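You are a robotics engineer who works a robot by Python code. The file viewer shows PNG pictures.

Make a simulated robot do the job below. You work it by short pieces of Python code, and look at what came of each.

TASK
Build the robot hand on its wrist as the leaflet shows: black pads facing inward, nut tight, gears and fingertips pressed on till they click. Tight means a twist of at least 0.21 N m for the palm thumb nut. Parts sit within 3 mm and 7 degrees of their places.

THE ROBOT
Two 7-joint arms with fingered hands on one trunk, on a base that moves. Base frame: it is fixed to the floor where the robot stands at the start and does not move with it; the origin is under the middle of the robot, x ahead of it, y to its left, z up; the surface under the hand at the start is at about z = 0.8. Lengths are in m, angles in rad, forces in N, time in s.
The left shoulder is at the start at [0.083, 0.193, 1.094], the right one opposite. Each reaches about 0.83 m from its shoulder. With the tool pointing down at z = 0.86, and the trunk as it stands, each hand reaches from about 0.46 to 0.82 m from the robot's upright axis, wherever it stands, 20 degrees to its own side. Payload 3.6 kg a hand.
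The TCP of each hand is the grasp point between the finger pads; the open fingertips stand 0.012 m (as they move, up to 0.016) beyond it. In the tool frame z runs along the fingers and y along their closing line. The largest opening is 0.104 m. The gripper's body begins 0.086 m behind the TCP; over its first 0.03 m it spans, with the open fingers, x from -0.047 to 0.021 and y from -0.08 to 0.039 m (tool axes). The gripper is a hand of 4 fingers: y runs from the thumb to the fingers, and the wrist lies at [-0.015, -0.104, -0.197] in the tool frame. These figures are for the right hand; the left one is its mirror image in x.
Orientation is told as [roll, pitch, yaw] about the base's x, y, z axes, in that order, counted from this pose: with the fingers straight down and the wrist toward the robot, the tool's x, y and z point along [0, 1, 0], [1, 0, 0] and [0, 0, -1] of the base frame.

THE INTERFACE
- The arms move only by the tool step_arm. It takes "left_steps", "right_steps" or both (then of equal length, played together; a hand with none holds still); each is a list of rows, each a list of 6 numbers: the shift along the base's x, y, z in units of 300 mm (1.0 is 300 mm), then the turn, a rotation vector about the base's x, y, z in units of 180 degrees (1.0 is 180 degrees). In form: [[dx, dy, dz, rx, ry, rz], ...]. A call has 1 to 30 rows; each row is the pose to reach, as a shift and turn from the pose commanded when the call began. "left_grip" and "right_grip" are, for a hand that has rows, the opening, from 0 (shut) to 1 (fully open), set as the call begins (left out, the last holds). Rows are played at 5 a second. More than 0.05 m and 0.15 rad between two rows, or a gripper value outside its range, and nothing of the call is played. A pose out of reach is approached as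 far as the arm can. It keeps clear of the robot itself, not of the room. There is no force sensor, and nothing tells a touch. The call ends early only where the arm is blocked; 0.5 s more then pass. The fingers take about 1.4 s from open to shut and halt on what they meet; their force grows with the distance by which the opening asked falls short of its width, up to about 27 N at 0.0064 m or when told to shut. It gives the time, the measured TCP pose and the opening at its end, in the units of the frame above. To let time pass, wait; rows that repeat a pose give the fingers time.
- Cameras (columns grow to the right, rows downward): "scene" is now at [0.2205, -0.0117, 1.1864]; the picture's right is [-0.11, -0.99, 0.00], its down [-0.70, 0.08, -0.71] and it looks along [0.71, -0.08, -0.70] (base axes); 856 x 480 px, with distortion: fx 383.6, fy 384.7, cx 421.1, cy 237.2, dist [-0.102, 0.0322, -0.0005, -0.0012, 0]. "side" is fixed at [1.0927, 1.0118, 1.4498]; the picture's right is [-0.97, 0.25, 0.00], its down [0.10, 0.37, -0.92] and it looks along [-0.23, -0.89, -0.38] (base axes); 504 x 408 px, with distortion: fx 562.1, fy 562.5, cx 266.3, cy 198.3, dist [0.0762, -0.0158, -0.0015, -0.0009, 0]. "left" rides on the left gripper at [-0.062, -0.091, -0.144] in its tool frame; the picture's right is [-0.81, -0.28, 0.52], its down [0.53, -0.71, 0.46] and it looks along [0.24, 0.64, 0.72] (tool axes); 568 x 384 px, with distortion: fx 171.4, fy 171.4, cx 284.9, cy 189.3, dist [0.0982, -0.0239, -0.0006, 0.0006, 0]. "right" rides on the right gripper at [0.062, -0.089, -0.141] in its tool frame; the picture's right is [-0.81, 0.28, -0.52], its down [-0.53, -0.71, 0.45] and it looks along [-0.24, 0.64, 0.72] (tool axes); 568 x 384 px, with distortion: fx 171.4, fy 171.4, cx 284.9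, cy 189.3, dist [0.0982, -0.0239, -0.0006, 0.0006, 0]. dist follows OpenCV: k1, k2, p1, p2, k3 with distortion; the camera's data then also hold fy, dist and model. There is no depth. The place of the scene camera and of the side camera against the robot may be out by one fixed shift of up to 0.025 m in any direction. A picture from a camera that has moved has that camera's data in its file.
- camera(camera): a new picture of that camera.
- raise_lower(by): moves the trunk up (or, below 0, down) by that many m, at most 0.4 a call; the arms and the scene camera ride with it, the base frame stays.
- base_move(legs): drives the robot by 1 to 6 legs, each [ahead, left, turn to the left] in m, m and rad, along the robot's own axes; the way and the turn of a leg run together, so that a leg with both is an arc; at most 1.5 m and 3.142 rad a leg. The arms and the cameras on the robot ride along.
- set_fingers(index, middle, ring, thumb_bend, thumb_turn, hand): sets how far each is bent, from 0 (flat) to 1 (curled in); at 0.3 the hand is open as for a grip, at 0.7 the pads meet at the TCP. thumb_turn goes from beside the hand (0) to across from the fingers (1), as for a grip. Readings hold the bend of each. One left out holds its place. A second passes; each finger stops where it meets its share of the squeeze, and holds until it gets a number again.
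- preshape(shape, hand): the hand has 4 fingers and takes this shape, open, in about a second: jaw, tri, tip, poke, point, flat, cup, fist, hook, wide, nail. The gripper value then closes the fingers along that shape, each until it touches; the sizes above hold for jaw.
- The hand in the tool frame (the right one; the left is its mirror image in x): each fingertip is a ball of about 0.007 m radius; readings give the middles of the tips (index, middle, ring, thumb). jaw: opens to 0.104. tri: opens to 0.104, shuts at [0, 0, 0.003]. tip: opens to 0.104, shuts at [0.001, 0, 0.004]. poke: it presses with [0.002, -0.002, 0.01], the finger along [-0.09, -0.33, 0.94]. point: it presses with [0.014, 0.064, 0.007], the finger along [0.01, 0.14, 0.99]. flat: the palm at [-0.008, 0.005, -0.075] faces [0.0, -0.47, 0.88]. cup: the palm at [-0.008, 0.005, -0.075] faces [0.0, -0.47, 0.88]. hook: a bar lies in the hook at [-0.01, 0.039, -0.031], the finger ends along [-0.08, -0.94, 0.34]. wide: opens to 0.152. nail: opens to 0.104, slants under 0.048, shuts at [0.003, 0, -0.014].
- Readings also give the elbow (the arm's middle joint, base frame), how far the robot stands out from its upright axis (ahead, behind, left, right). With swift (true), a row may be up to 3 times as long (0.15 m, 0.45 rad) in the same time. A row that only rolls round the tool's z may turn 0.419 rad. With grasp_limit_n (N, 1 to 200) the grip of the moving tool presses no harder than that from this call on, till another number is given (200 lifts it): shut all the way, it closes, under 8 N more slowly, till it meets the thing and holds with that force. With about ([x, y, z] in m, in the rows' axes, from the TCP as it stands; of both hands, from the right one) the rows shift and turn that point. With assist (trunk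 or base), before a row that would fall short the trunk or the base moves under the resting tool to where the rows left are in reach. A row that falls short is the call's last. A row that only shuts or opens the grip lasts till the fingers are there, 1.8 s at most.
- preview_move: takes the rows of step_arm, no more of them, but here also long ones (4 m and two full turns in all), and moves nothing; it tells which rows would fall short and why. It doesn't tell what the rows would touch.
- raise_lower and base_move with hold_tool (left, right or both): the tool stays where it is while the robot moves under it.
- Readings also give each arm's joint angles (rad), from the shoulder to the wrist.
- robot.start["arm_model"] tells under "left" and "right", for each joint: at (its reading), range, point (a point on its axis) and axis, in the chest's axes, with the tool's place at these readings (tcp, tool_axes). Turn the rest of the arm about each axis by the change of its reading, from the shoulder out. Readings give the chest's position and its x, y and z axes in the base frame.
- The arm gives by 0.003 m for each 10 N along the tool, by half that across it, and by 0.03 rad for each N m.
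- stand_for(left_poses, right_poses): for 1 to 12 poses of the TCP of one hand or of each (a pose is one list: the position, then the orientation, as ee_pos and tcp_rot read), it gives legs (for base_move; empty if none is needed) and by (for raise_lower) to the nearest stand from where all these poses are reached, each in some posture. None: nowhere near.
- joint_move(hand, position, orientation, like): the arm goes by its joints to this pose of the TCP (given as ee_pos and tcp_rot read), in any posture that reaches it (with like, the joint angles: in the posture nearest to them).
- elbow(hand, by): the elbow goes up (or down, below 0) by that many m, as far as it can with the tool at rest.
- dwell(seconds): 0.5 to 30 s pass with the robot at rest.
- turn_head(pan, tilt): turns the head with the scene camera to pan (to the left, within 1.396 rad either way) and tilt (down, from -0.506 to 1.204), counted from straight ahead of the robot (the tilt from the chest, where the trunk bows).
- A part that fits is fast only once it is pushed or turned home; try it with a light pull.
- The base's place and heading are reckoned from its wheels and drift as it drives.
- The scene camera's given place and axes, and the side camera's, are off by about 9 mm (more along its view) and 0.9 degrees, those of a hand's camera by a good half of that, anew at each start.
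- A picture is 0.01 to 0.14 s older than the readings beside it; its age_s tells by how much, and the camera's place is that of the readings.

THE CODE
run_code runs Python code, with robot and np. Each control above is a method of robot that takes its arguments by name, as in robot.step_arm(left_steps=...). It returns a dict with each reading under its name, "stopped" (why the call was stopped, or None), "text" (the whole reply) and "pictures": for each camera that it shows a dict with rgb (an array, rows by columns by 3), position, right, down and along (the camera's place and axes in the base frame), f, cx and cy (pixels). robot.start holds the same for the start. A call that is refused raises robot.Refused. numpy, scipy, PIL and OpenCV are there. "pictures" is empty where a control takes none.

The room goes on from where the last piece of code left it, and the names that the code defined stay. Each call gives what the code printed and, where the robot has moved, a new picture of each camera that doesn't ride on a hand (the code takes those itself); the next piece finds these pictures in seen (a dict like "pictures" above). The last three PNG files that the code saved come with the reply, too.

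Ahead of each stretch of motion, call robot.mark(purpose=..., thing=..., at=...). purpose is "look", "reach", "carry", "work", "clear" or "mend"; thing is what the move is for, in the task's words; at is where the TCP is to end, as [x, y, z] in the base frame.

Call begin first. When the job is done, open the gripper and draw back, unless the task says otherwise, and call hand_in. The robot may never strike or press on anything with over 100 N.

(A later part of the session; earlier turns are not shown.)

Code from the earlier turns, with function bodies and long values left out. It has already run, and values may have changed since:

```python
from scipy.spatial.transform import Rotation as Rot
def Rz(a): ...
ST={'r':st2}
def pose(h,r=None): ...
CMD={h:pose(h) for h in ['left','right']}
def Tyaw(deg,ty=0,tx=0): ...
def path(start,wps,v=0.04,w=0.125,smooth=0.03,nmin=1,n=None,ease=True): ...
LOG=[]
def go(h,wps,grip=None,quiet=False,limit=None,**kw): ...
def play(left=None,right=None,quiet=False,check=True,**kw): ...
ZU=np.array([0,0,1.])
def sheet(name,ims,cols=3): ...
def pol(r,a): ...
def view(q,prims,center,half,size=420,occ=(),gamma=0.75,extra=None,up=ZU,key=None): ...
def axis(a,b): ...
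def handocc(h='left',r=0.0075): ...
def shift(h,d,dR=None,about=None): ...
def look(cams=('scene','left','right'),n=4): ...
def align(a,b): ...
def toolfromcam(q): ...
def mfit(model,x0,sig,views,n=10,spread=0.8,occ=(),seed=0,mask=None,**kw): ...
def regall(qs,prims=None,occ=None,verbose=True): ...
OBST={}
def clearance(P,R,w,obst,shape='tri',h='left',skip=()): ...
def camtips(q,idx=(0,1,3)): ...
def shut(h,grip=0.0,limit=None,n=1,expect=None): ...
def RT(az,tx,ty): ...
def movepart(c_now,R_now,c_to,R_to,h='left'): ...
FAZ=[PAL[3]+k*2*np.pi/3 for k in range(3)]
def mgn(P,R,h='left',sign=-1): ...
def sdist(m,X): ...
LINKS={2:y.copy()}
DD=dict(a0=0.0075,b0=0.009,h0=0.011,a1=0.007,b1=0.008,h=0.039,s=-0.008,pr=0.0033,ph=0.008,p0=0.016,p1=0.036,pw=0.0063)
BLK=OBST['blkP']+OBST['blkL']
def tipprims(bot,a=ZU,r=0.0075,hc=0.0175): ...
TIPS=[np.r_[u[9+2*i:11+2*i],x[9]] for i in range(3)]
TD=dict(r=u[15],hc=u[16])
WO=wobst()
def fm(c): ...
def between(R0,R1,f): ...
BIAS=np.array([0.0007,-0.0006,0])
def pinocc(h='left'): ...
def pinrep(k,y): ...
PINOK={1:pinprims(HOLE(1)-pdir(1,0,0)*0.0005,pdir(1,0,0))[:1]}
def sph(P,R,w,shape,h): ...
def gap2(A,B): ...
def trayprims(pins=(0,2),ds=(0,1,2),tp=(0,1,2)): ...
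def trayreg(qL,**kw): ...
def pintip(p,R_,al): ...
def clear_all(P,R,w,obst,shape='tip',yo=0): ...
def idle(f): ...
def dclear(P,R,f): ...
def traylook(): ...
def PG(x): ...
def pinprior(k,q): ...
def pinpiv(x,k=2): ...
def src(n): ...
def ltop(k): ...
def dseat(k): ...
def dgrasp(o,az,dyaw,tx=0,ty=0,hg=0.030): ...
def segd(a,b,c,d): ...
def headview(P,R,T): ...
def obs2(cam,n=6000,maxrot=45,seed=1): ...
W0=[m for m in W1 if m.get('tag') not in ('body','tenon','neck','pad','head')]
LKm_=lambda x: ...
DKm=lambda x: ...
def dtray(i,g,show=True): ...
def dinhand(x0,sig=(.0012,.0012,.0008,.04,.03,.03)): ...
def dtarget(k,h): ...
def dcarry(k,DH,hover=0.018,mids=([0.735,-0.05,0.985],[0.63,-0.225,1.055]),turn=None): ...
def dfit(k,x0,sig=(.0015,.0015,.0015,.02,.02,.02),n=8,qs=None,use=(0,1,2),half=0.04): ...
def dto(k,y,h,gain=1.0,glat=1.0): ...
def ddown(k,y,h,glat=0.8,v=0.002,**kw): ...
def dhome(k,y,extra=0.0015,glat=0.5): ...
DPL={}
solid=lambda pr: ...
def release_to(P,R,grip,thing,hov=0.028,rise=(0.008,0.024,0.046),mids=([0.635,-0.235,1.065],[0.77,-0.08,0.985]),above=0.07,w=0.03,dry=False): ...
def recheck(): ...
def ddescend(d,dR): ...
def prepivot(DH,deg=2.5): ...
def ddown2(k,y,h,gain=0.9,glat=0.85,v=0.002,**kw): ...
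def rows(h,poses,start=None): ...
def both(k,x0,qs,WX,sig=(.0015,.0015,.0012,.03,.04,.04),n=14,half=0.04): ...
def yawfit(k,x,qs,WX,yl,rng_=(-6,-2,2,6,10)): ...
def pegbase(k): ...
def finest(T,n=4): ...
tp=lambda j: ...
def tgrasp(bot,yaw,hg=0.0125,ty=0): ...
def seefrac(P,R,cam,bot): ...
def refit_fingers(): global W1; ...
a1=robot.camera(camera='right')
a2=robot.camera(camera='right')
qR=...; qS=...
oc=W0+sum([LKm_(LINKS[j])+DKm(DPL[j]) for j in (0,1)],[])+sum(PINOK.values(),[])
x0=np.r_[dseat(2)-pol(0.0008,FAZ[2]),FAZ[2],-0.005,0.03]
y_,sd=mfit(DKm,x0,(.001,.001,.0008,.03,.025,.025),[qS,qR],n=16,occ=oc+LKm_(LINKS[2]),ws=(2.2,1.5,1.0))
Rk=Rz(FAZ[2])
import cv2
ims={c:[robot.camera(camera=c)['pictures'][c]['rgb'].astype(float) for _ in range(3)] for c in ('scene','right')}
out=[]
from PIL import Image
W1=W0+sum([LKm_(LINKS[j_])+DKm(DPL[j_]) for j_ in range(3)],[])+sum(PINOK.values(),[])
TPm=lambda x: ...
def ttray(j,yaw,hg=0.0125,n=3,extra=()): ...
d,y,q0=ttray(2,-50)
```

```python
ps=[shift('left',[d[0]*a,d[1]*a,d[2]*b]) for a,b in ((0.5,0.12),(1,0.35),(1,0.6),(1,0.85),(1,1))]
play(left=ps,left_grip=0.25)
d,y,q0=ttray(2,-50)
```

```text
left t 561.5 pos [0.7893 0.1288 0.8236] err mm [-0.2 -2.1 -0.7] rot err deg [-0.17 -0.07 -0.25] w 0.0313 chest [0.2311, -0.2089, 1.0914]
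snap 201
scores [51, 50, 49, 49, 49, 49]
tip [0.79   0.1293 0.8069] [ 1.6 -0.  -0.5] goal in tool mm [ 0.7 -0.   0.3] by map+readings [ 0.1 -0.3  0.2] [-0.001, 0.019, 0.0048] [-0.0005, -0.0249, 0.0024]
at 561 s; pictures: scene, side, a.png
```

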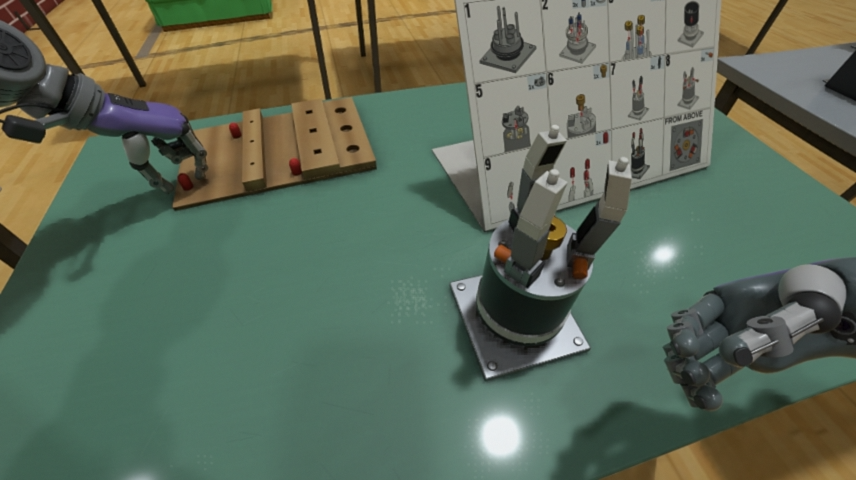

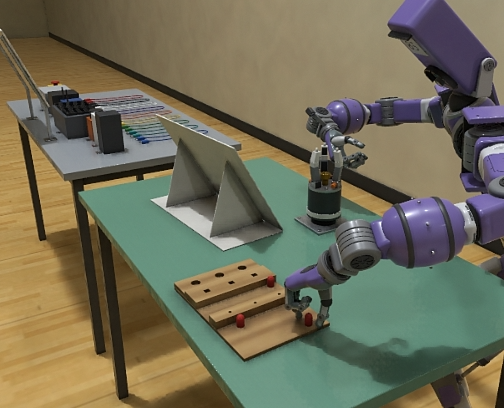

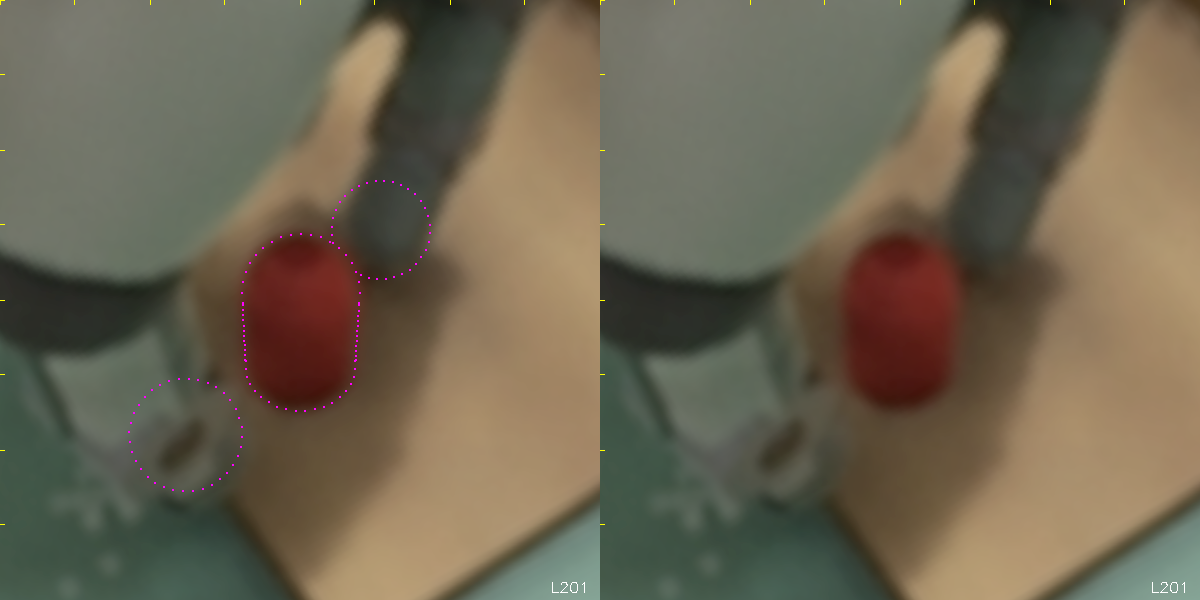

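```python
print(ST['r']['left_bend'],ST['r']['left_fingertips'])
sc=robot.camera(camera='side')['pictures']['side']['rgb']
Image.fromarray(cv2.resize(sc[270:345,270:350],None,fx=9,fy=9,interpolation=cv2.INTER_CUBIC)).save('a.png')
s2=seen['scene']['rgb'];Image.fromarray(cv2.resize(s2[130:215,130:230],None,fx=8,fy=8,interpolation=cv2.INTER_CUBIC)).save('b.png')
for c,r_ in LOG[-400:]:
    if r_.get('left_shape')=='tip' and 0.017<r_['left_grip_width']<0.035: print(r_['t'],r_['left_grip_width'],r_['left_fingertips'][0][1],r_['left_fingertips'][3][1],end=' | ')
```

```text
[0.6, 0.93, 0.95, 0.56, 1.0] [[-0.001, 0.019, 0.0048], [0.0096, -0.0042, -0.0471], [0.0258, -0.0066, -0.0564], [-0.0005, -0.0249, 0.0024]]
385.8 0.0241 0.0182 -0.0192 | 386.9 0.0241 0.0182 -0.0192 | 401.7 0.0176 0.0171 -0.0175 | 402.6 0.0182 0.0171 -0.0175 | 410.9 0.0239 0.0185 -0.0197 | 412.1 0.0239 0.0185 -0.0197 | 412.5 0.0239 0.0185 -0.0197 | 434.5 0.0201 0.0174 -0.0194 | 435.5 0.0201 0.0174 -0.0194 | 436.4 0.0201 0.0174 -0.0194 | 452.0 0.0185 0.0172 -0.0186 | 452.6 0.0189 0.0172 -0.0186 | 459.9 0.0189 0.016 -0.0175 | 461.4 0.0189 0.016 -0.0175 | 462.9 0.0197 0.016 -0.017 | 464.0 0.0199 0.016 -0.0175 | 467.9 0.0199 0.016 -0.0175 | 561.5 0.0313 0.019 -0.0249 |
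at 561 s; pictures: a.png, b.png
```

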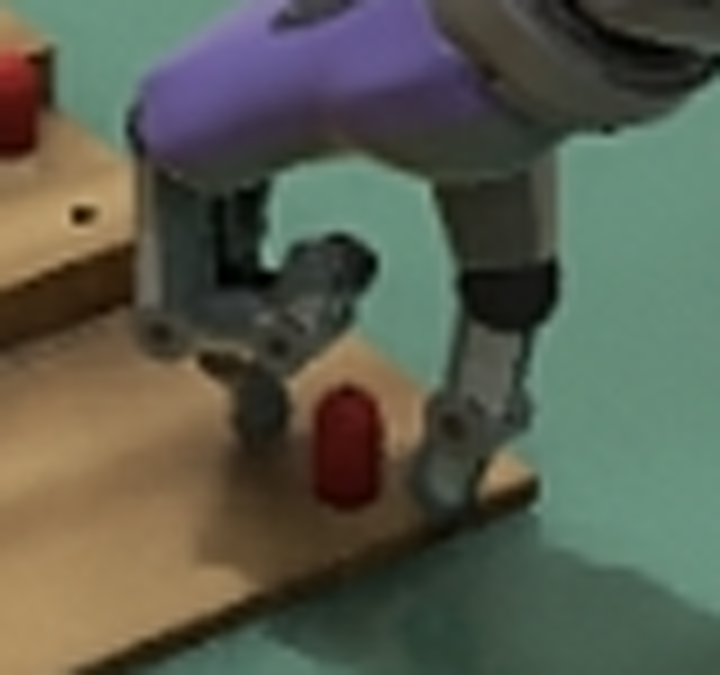

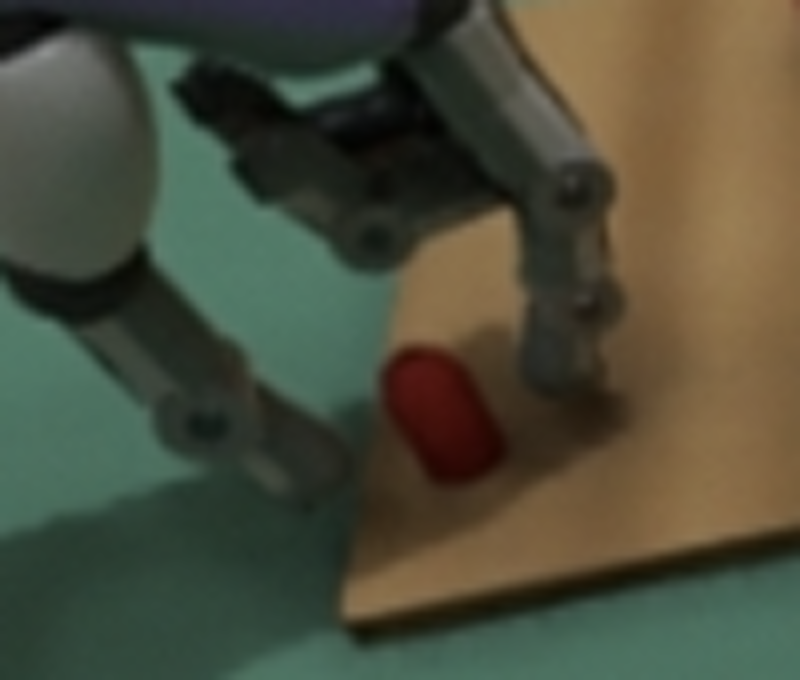

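```python
play(left=[CMD['left']],left_grip=0.195,check=False,quiet=True);print(ST['r']['left_fingertips'],ST['r']['left_grip_width'])
f=np.array(ST['r']['left_fingertips']);assert abs(f[0,1]+f[3,1])<0.004
shut('left',0.0,8,expect=0.016)
def tinhand(x0,sig=(.0012,.0012,.0004,.05,.05)):
    q=look(('left',),n=4)[0]
    y,sd=mfit(TPm,x0,sig,[q],n=6,occ=pinocc(),ws=(2.5,1.8,1.2))
    Pc,Rc=toolfromcam(q);t=Rc.T@(y[:3]-Pc)+BIAS;a=Rc.T@axis(*y[3:5])
    print('tip',y[:3],np.degrees(y[3:]).round(1),'bottom in tool',(t*1000).round(1),'grip point',((t+a*0.0125)*1000).round(1))
    sheet('a.png',[view(q,TPm(y),y[:3]+[0,0,0.015],0.03,size=600,gamma=0.8,occ=pinocc()),view(q,None,y[:3]+[0,0,0.015],0.03,size=600,gamma=0.8)],2)
    return y,(t,a)
y,TH=tinhand(y)
```

```text
[[-0.001, 0.0159, 0.0044], [0.0082, -0.0045, -0.0471], [0.0246, -0.0068, -0.0552], [-0.0006, -0.0186, 0.0028]] 0.0221
left t 563.9 pos [0.7894 0.1288 0.8239] err mm [-0.1 -2.1 -0.4] rot err deg [-0.17 -0.07 -0.25] w 0.014 chest [0.2311, -0.2089, 1.0914]
[[-0.0007, 0.0133, 0.0044], [0.0081, -0.0034, -0.0505], [0.0251, -0.0071, -0.0594], [0.0007, -0.0133, 0.0025]]
snap 202
scores [39, 38, 38, 38, 38, 38]
tip [0.7909 0.1288 0.8073] [ 0.8 -3.6] bottom in tool [ 0.3  0.1 16.2] grip point [-0.   0.9  3.7]
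at 564 s; pictures: scene, side, a.png
```

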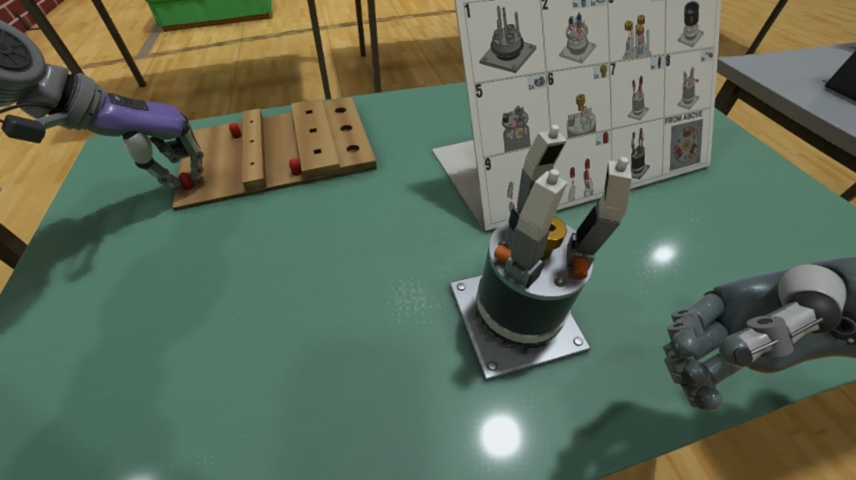

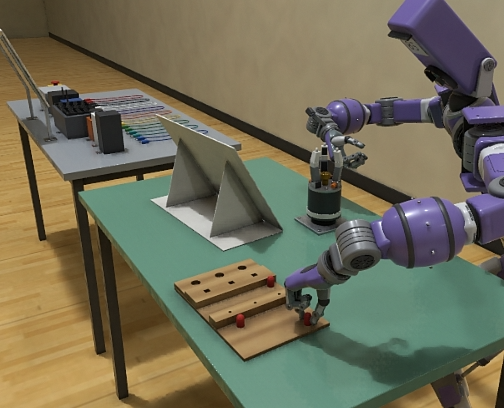

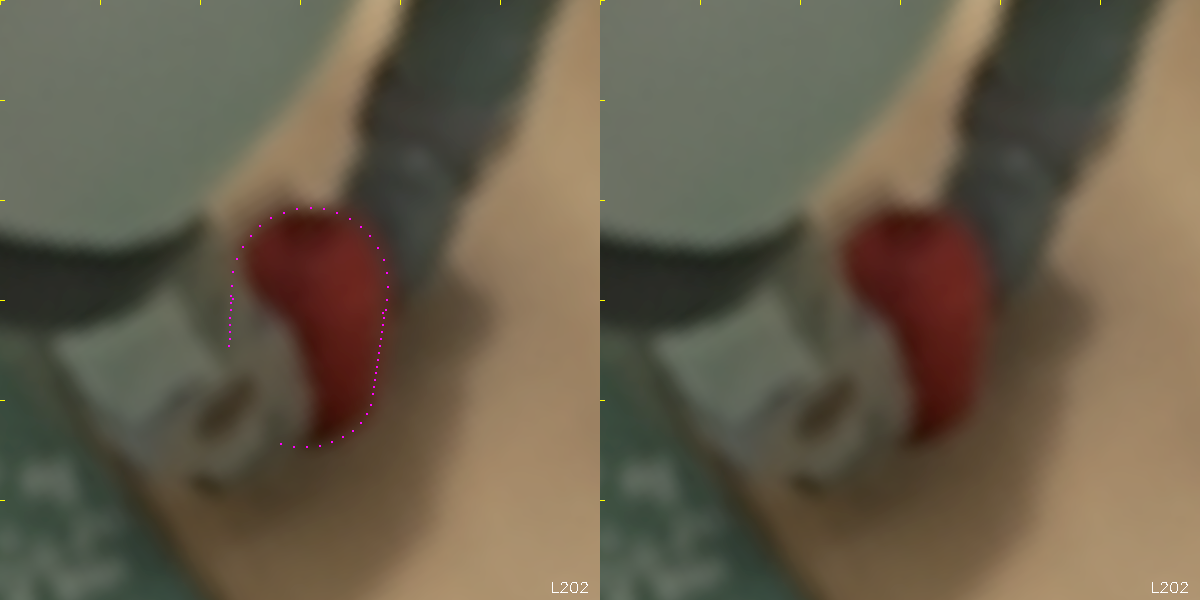

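```python
def pegaxis(k): return axis(*DPL[k][4:6])
def tcarry(k,TH,yaw=-20,hover=0.0145,mids=([0.735,-0.04,0.985],[0.645,-0.235,1.07]),top=0.025,j=None):
    p0,R0=CMD['left'];R2=Tyaw(yaw);R2=align(R2@(-ZU*1),R2@(-ZU*1))@R2 if False else R2
    R2=between(np.eye(3),align(R2@TH[1],pegaxis(k)),0.6)@R2
    P2=pegbase(k)+pegaxis(k)*hover-R2@TH[0]
    ps=[(p0+[0,0,z],R0) for z in (0.005,0.018,0.04)]
    ps+=path(ps[-1],[(p0+[0,0,0.08],between(R0,R2,0.04)),(mids[0],between(R0,R2,0.35)),(mids[1],between(R0,R2,0.8)),(P2+[0,0,top],R2),(P2,R2)],smooth=0.025,w=0.135)
    obs={**WO,**{kk:v for kk,v in OBST.items() if kk!='tip%d'%(j+1)}};cl=[]
    for P,R in ps[2:-1]:
        c=P+R@TH[0];cl.append(min(min(sdist(m,np.array([c+[0,0,0.008]]))[0] for m in ms) for ms in obs.values())-0.011)
    print(len(ps),'hand',fm(min(clearance(P,R,0.014,obs,'tip') for P,R in ps[2:])),'part',np.round(np.array(cl[-4:])*1000,1),'margin',[mgn(P,R) for P,R in ps[::3]+ps[-1:]])
    robot.mark(purpose='carry',thing='red fingertip onto its peg',at=list(map(float,P2-[0,0,hover])))
    return ps
def tfit(k,x0,sig=(.0015,.0015,.0015,.04,.04),n=10,qs=None,use=(0,1,2),half=0.028):
    if qs is None: qs=regall(look(n=5),occ=pinocc()+TPm(x0))
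    y,sd=mfit(TPm,x0,sig,[qs[j_] for j_ in use],n=n,occ=pinocc()+W1,ws=(2.5,1.8,1.2))
    print('bottom from peg base mm',((y[:3]-pegbase(k))*1000).round(1),'tilt',np.degrees(y[3:5]-DPL[k][4:6]).round(1),'sd',(sd[:3]*1000).round(2),np.degrees(sd[3:]).round(1))
    cc=y[:3]+[0,0,0.005];sheet('a.png',[view(q,TPm(y)+DKm(DPL[k]),cc,half,size=480,gamma=0.8,occ=pinocc()) for q in qs]+[view(q,None,cc,half,size=480,gamma=0.8) for q in qs])
    return y,qs
k=0;j=2
ps=tcarry(k,TH,j=j)
play(left=ps);print(ST['r']['left_fingertips'])
y,qs=tfit(k,np.r_[pegbase(k)+[0,0,0.0145],0,0])
```

```text
19 hand 14.6dAA0 part [98.1 67.1 37.9 20.3] margin [0.76, 0.76, 0.7, 0.43, 0.28, 0.32, 0.35, 0.35]
left t 568.2 pos [ 0.6212 -0.3206  1.0446] err mm [-2.3 -1.5 -1.8] rot err deg [-0.17 -0.18 -0.16] w 0.0136 chest [0.2311, -0.2088, 1.0916]
[[-0.0007, 0.0133, 0.0044], [0.008, -0.002, -0.0586], [0.0246, -0.0058, -0.0654], [0.0007, -0.0133, 0.0025]]
snap 203
S203 reg shift [ 0.23 -1.56] ; L203 reg shift [-0.21 -0.89] [-0.7  3.5  0.4]; R203 reg shift [-0.11  0.08] ; 
scores [82, 82, 74, 73, 70, 65, 48, 45, 40, 38]
bottom from peg base mm [-2.5 -0.4 14.7] tilt [-0.4 -0.7] sd [0.14 0.14 0.12] [0.7 0.9]
at 568 s; pictures: scene, side, a.png
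```

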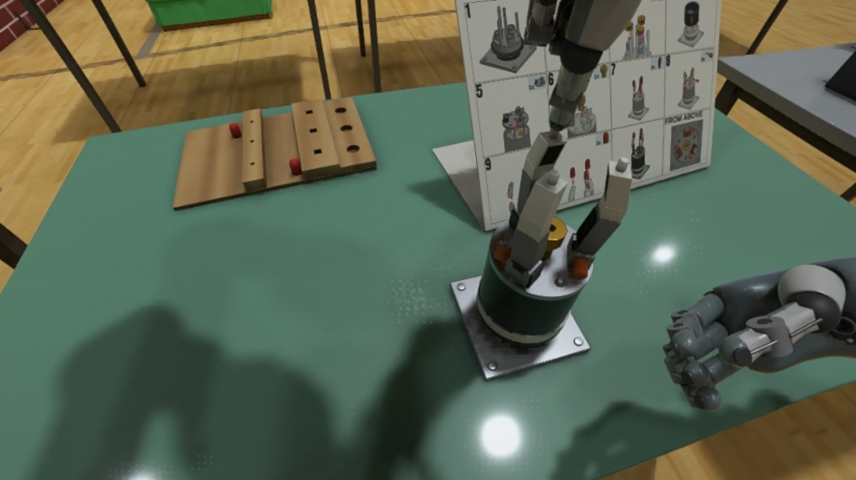

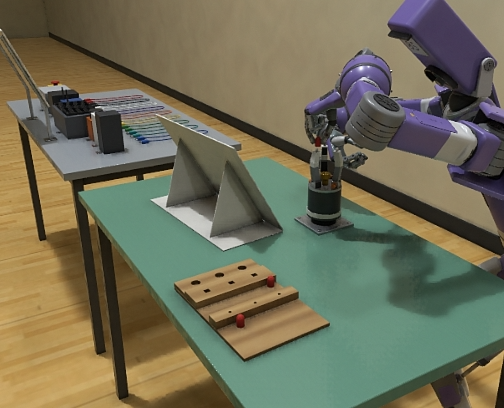

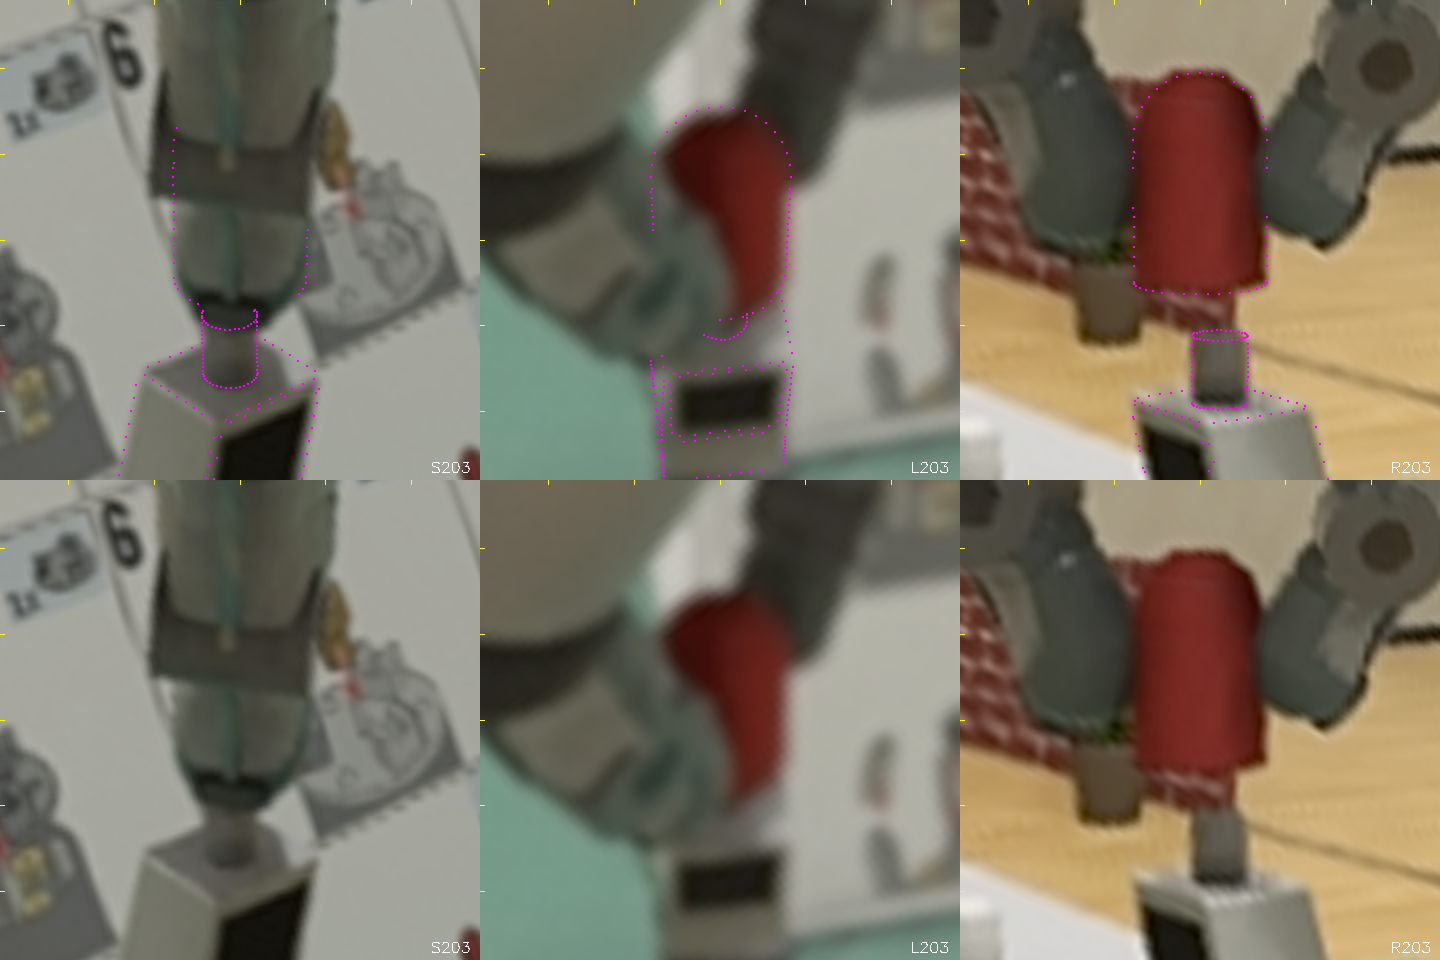

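```python
y,qs=tfit(k,y,sig=(.001,.001,.001,.03,.03),qs=qs,use=(1,2))
def tto(k,y,h,gain=0.7,glat=1.0):
    a=axis(*y[3:5]);t=y[3:5]+gain*(DPL[k][4:6]-y[3:5]);o=pegbase(k)+pegaxis(k)*h;o=np.r_[y[:2]+(o[:2]-y[:2])*glat,o[2]]
    return movepart(y[:3],np.eye(3),o,align(a,axis(*t))),np.r_[o,t]
tg,x=tto(k,y,0.0105,gain=0.5)
go('left',[tg],v=0.003,w=0.02)
y,qs=tfit(k,x,sig=(.001,.001,.001,.02,.02),use=(1,2))
```

```text
scores [67, 67, 67, 67, 67, 66, 65, 64, 64, 63]
bottom from peg base mm [-2.4 -0.4 14.7] tilt [-0.9 -0.9] sd [0.16 0.24 0.13] [0.8 1.1]
left t 568.8 pos [ 0.6242 -0.3199  1.0418] err mm [-1.9 -1.5 -0.3] rot err deg [-0.13 -0.27 -0.06] w 0.0136 chest [0.2311, -0.2087, 1.0916]
snap 204
S204 reg shift [ 0.2  -1.44] ; L204 reg shift [-1.07 -1.4 ] [-1.4  3.3 -0.1]; R204 reg shift [-0.08  0.06] ; 
scores [68, 67, 67, 67, 67, 66, 66, 65, 65, 64]
bottom from peg base mm [ 0.5 -0.  11.1] tilt [-0.7 -0.1] sd [0.16 0.21 0.15] [0.7 0.9]
at 569 s; pictures: scene, side, a.png
```

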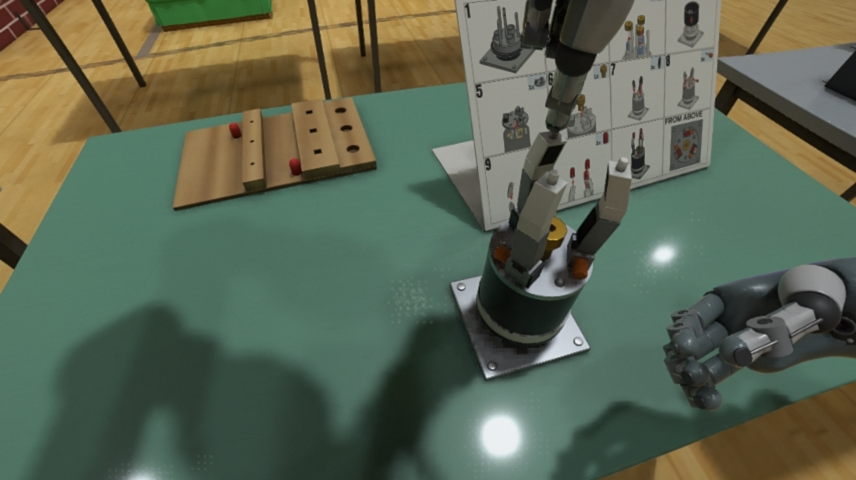

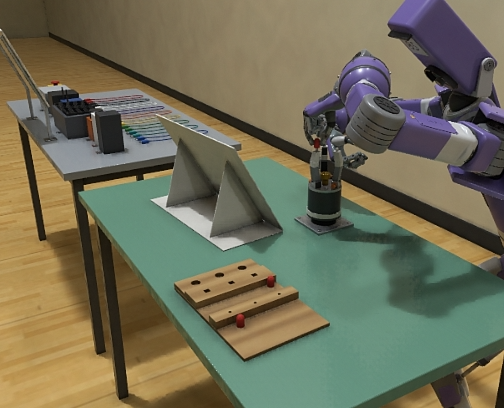

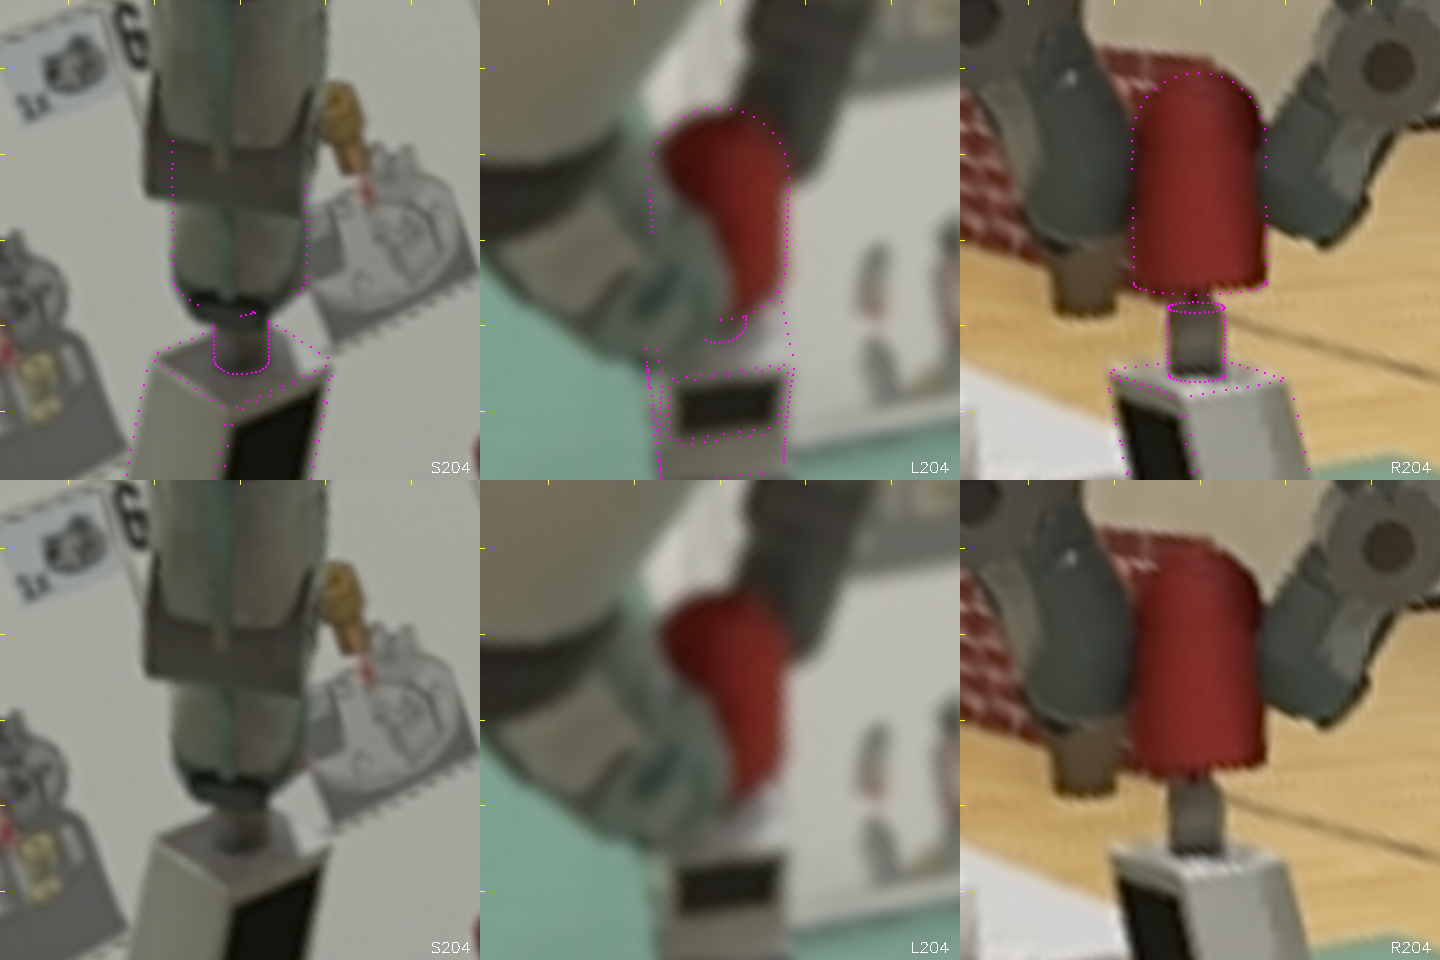

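```python
def tdown(k,y,h,glat=0.7,gain=0.3,v=0.0018,use=(1,2)):
    t1,_=tto(k,y,y[2]-pegbase(k)[2]-0.001,gain,glat);t2,x=tto(k,y,h,gain,glat)
    play(left=[t1]+path(t1,[t2],v=v,ease=False));print(ST['r']['left_fingertips'])
    x[2]+=0.0008
    return tfit(k,x,sig=(.001,.001,.002,.03,.03),use=use,n=12)
y,qs=tdown(k,y,0.0045)
```

```text
left t 570.0 pos [ 0.6257 -0.3191  1.0375] err mm [-0.1 -0.8  2. ] rot err deg [-0.11 -0.48 -0.06] w 0.0136 chest [0.2309, -0.2088, 1.0917]
[[-0.0007, 0.0133, 0.0044], [0.008, -0.002, -0.0586], [0.0246, -0.0058, -0.0654], [0.0002, -0.0124, 0.0014]]
snap 205
S205 reg shift [ 0.17 -1.6 ] ; L205 reg shift [-0.63 -1.16] [-1.2  3.6  0.5]; R205 reg shift [-0.06  0.09] ; 
scores [69, 69, 68, 68, 68, 63, 56, 55, 54, 53, 50, 47]
bottom from peg base mm [ 1.7 -0.3  7. ] tilt [-0.7  0.3] sd [0.15 0.24 0.12] [0.7 1.1]
at 570 s; pictures: scene, side, a.png
```

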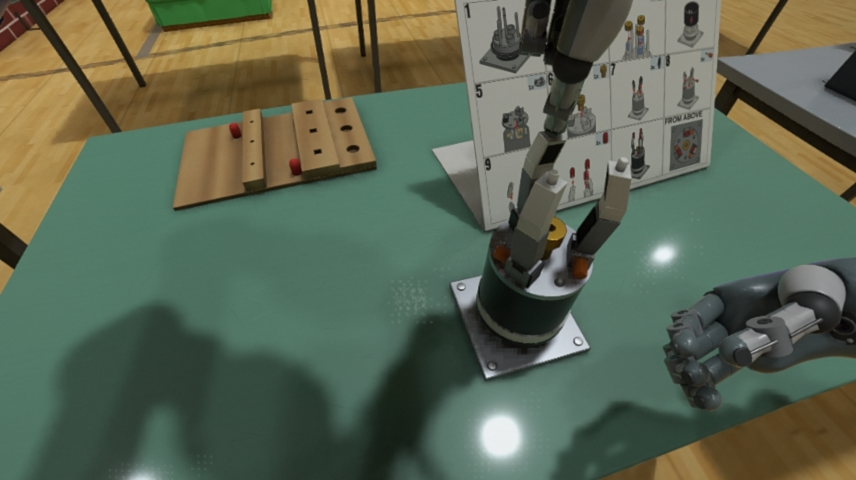

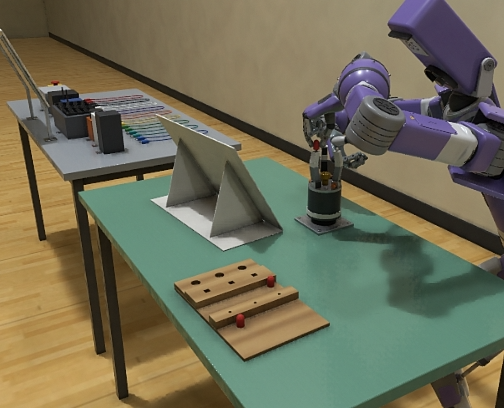

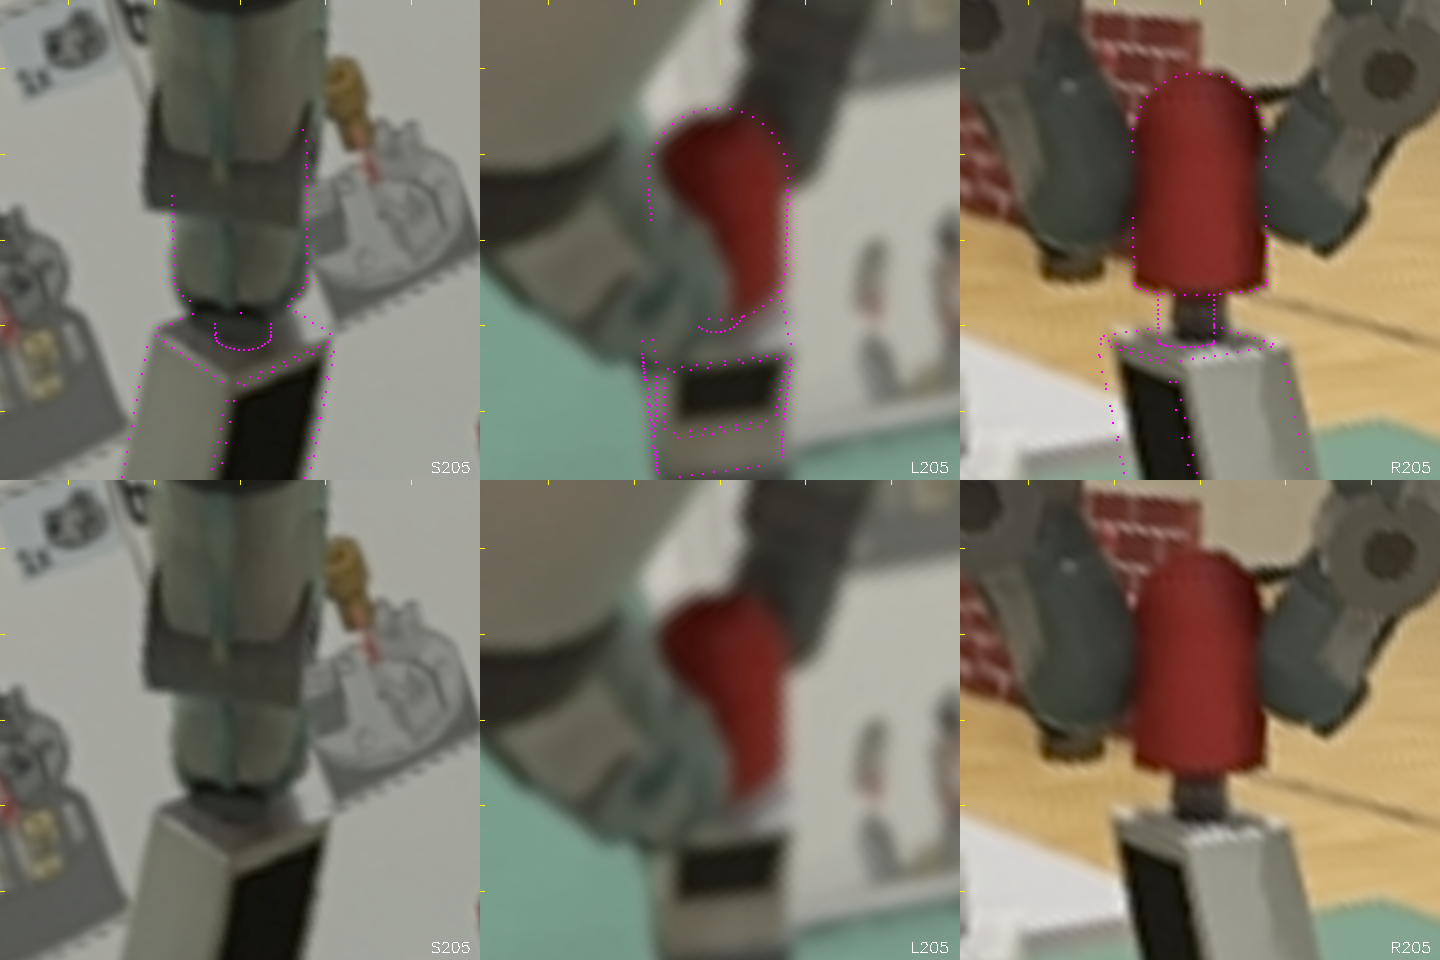

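```python
def others(k): return W0+sum([LKm_(LINKS[j_])+DKm(DPL[j_]) for j_ in range(3) if j_!=k],[])+sum(PINOK.values(),[])+sum([TPm(v) for kk,v in TPL.items() if kk!=k],[])
TPL={}
def tboth(k,x0,qs=None,sig=(.001,.001,.0015,.03,.03),use=(1,2),dz=0.0,sd_=(.001,.001,.0006,.02,.02,.02),half=0.028):
    WX=others(k);xd=DPL[k].copy();xd[2]+=dz
    qs=regall(look(n=5) if qs is None else qs,prims=WX,occ=pinocc()+TPm(x0)+DKm(xd)+LKm_(LINKS[k]))
    yd,sd=mfit(DKm,xd,sd_,qs,n=12,occ=pinocc()+WX+TPm(x0)+LKm_(LINKS[k]),ws=(2.5,1.8,1.2))
    y,sd=mfit(TPm,x0,sig,[qs[j_] for j_ in use],n=12,occ=pinocc()+WX+DKm(yd),ws=(2.5,1.8,1.2))
    Rd=RT(*yd[3:]);pb=yd[:3]+Rd@[DD['s'],0,DD['h']]
    print('peg base moved',((pb-pegbase(k))*1000).round(1),'link tilt',np.degrees(yd[4:]).round(1),'link bottom up',round((yd[2]-DPL[k][2])*1000,1))
    print('tip bottom from peg base mm',((y[:3]-pb)*1000).round(1),'tilt',np.degrees(y[3:5]-yd[4:6]).round(1),'sd',(sd[:3]*1000).round(2))
    cc=pb+[0,0,0.004];sheet('a.png',[view(q,TPm(y)+DKm(yd),cc,half,size=480,gamma=0.8,occ=pinocc()) for q in qs]+[view(q,None,cc,half,size=480,gamma=0.8) for q in qs])
    return y,yd,qs
y,yd,qs=tboth(k,y,qs)
print([(round(r_['t'],1),np.round((np.array(r_['left_ee_pos'])-c['left'][0])*1000,1)) for c,r_ in LOG[-3:]])
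```

```text
S205 reg shift [-0.01  0.33] ; L205 reg shift [-0.1   0.02] [0.1 0.6 0.1]; R205 reg shift [-0.01  0.05] ; 
scores [248, 248, 248, 248, 247, 247, 247, 246, 210, 210, 203, 160]
scores [68, 68, 67, 67, 67, 67, 66, 66, 66, 66, 66, 66]
peg base moved [ 1.7 -0.6  0. ] link tilt [1.  0.2] link bottom up -0.1
tip bottom from peg base mm [0.2 0.5 6.9] tilt [-2.1 -0.3] sd [0.15 0.25 0.14]
[(568.2, array([-2.3, -1.5, -1.8])), (568.8, array([-1.9, -1.5, -0.3])), (570.0, array([-0.1, -0.8,  2. ]))]
at 570 s; pictures: a.png
```

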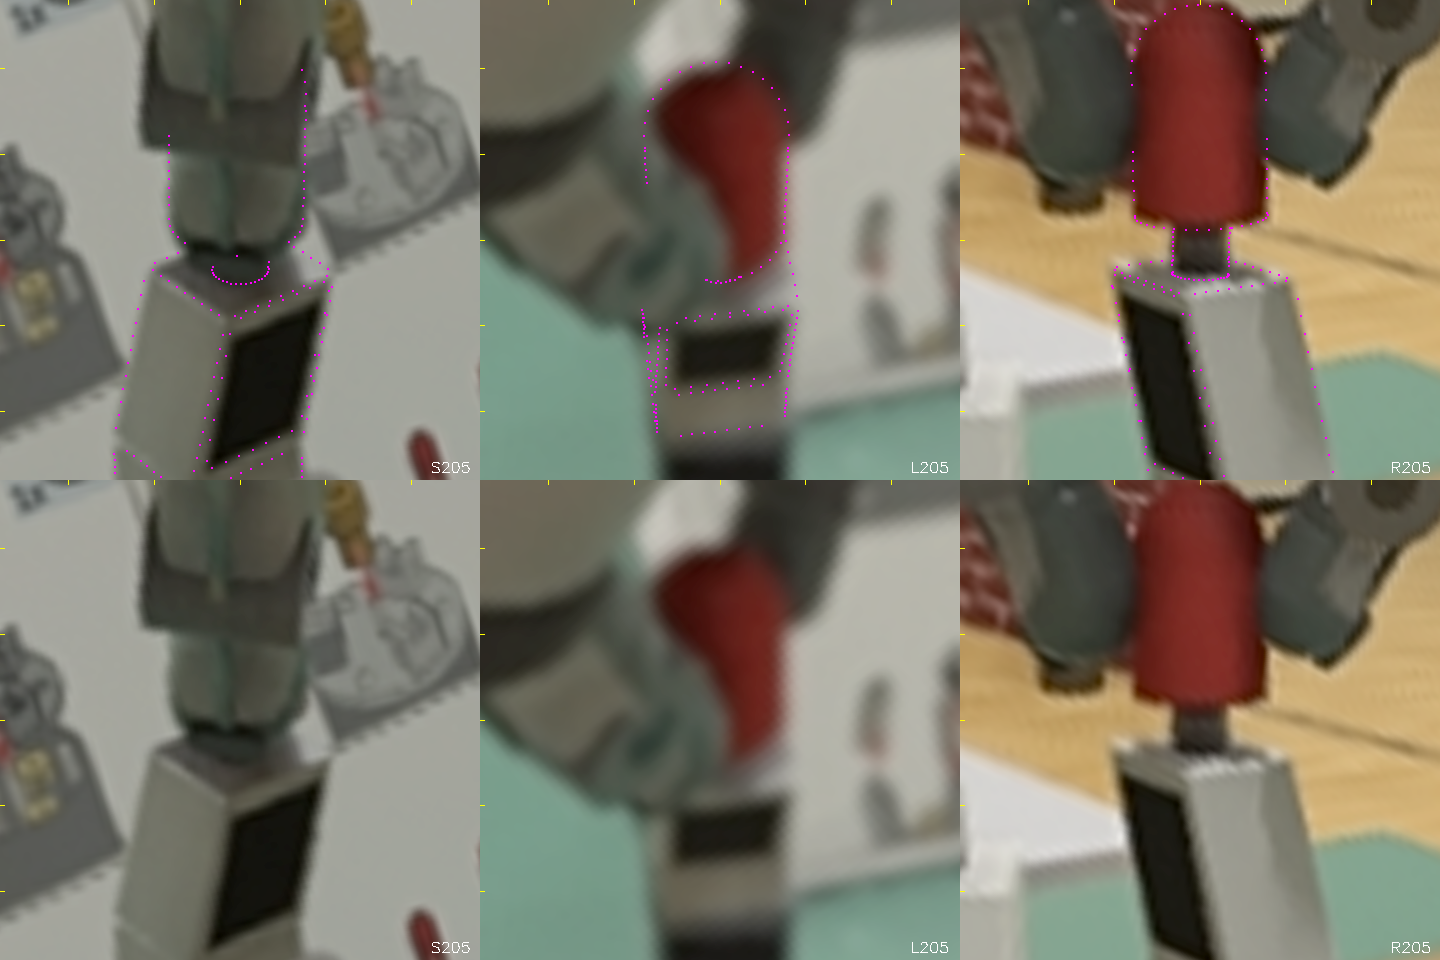

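```python
p,R=CMD['left']
robot.mark(purpose='work',thing='press the red fingertip on till it clicks',at=[float(v) for v in p-[0,0,0.005]])
ps=[(p+np.array(v),R) for v in ([-0.0005,0,-0.0003],[-0.001,-0.0002,-0.0015],[-0.0014,-0.0003,-0.0032],[-0.0016,-0.0003,-0.005])]
play(left=ps,left_grip=0.0,grasp_limit_n=16);print(ST['r']['left_fingertips'])
x=y.copy();x[2]=pegbase(k)[2]+0.003;x[:2]=pegbase(k)[:2]+[0.001,0]
y,yd,qs=tboth(k,x,sig=(.001,.001,.003,.03,.03))
```

```text
left t 571.0 pos [ 0.623  -0.3191  1.0337] err mm [-1.2 -0.5  3.2] rot err deg [-0.39 -0.56 -0.13] w 0.0118 chest [0.2306, -0.2087, 1.0917]
[[-0.0029, 0.0117, 0.0039], [0.0084, -0.0019, -0.0589], [0.0247, -0.0044, -0.0648], [0.0002, -0.0114, 0.002]]
snap 206
S206 reg shift [ 0.22 -1.56] ; L206 reg shift [-0.75 -0.93] [-1.8  2.8  0.7]; R206 reg shift [-0.03  0.12] ; 
scores [228, 227, 227, 227, 226, 226, 225, 223, 208, 206, 202, 175]
scores [67, 66, 65, 65, 64, 64, 64, 61, 55, 55, 37, 35]
peg base moved [-0.  -1.9 -0.4] link tilt [-0.6 -1.2] link bottom up -0.2
tip bottom from peg base mm [-0.2  0.4  4.7] tilt [1.5 2.1] sd [0.15 0.24 0.12]
at 571 s; pictures: scene, side, a.png
```

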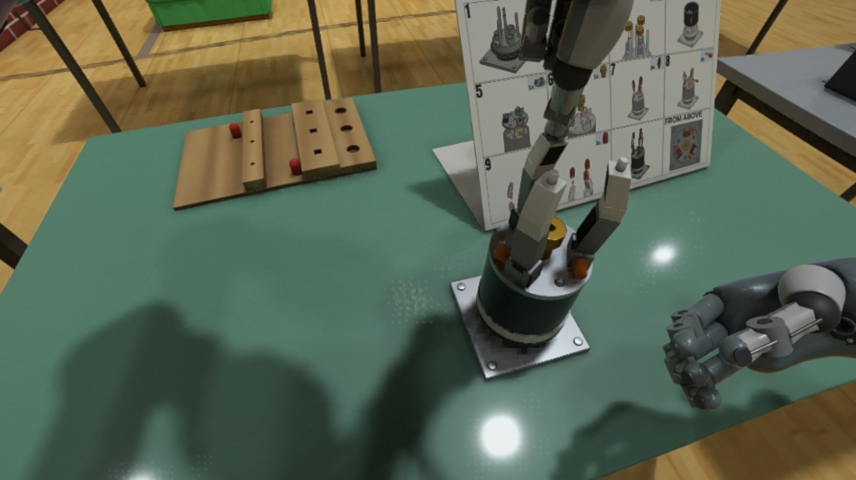

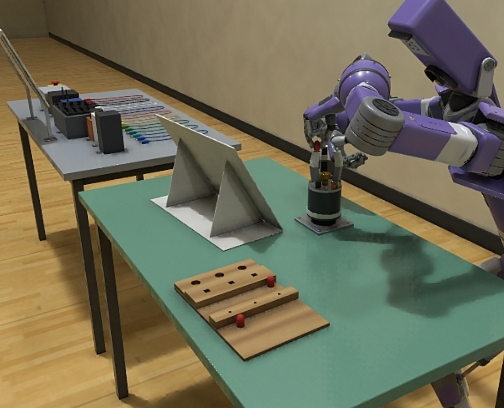

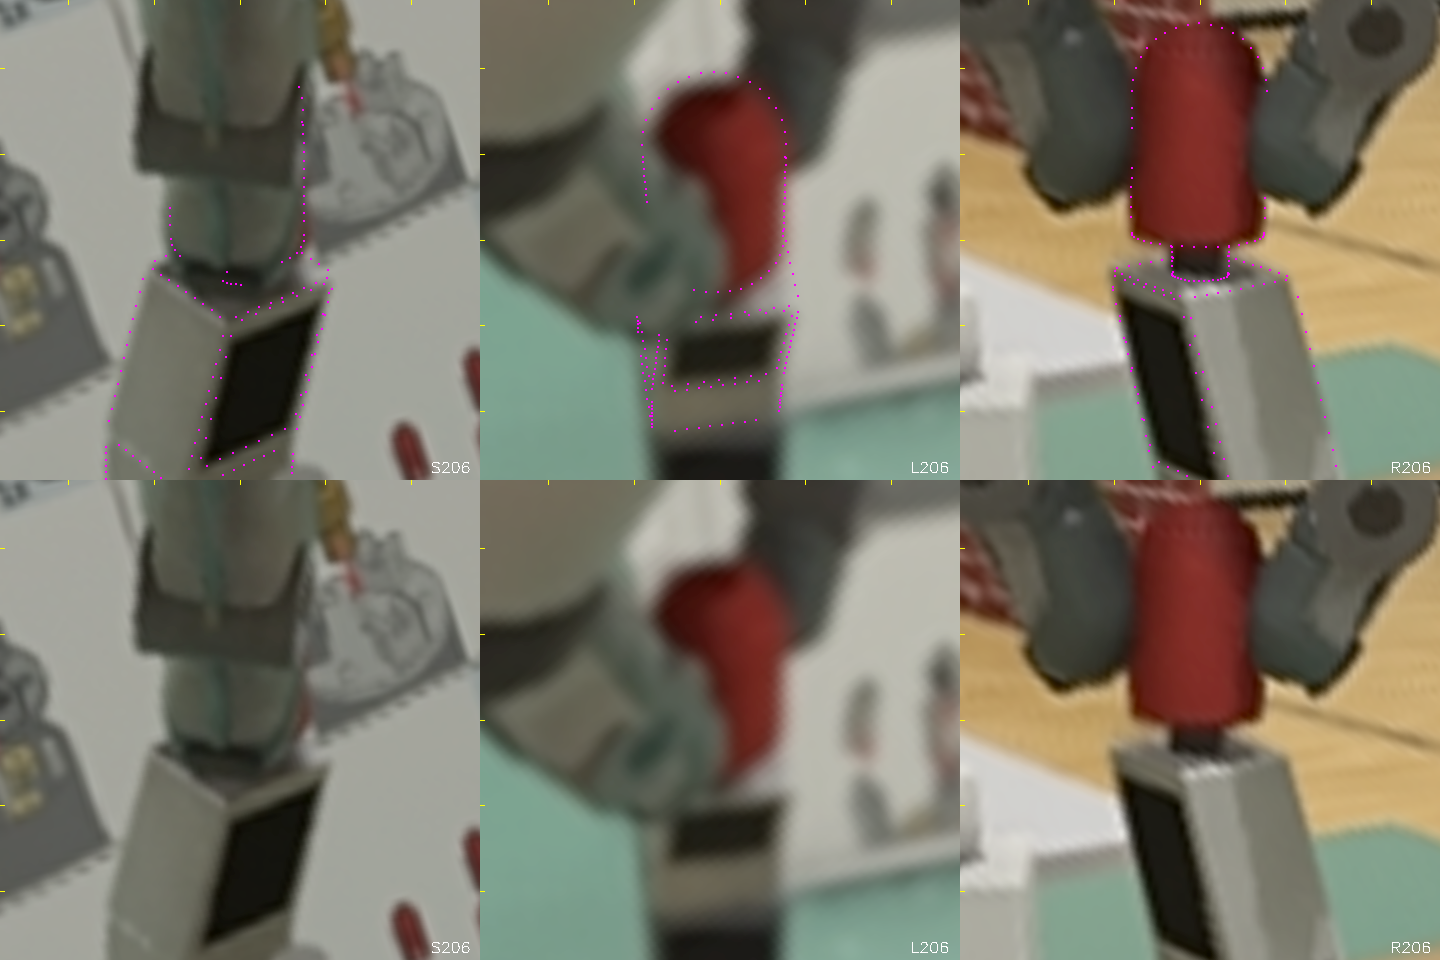

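```python
p,R=CMD['left']
ps=[(p+np.array(v),R) for v in ([0,0.0004,-0.0014],[-0.0001,0.0008,-0.0028],[-0.0002,0.001,-0.004])]
play(left=ps);print(ST['r']['left_fingertips'])
x=y.copy();x[2]=pegbase(k)[2]+0.001;x[:2]=pegbase(k)[:2]+[0,-0.001]
y,yd,qs=tboth(k,x,sig=(.001,.001,.0025,.03,.03))
```

```text
left t 571.9 pos [ 0.623  -0.3191  1.0302] err mm [-1.  -1.5  3.7] rot err deg [-0.39 -0.56 -0.13] w 0.0118 chest [0.2307, -0.2087, 1.0917]
[[-0.004, 0.0119, 0.0031], [0.0084, -0.0019, -0.0589], [0.0247, -0.0044, -0.0648], [0.0002, -0.0114, 0.002]]
snap 207
S207 reg shift [ 0.19 -1.51] ; L207 reg shift [-0.25 -0.26] [-0.2  2.7  0.1]; R207 reg shift [-0.06  0.1 ] ; 
scores [216, 216, 215, 210, 203, 188, 184, 154, 151, 147, 147, 146]
scores [68, 67, 66, 65, 65, 65, 64, 64, 47, 46, 33, 33]
peg base moved [-0.7 -2.5 -0.3] link tilt [-0.1 -1.1] link bottom up -0.2
tip bottom from peg base mm [-0.4  0.3  1.2] tilt [-1.2 -1.3] sd [0.15 0.24 0.13]
at 572 s; pictures: scene, side, a.png
```

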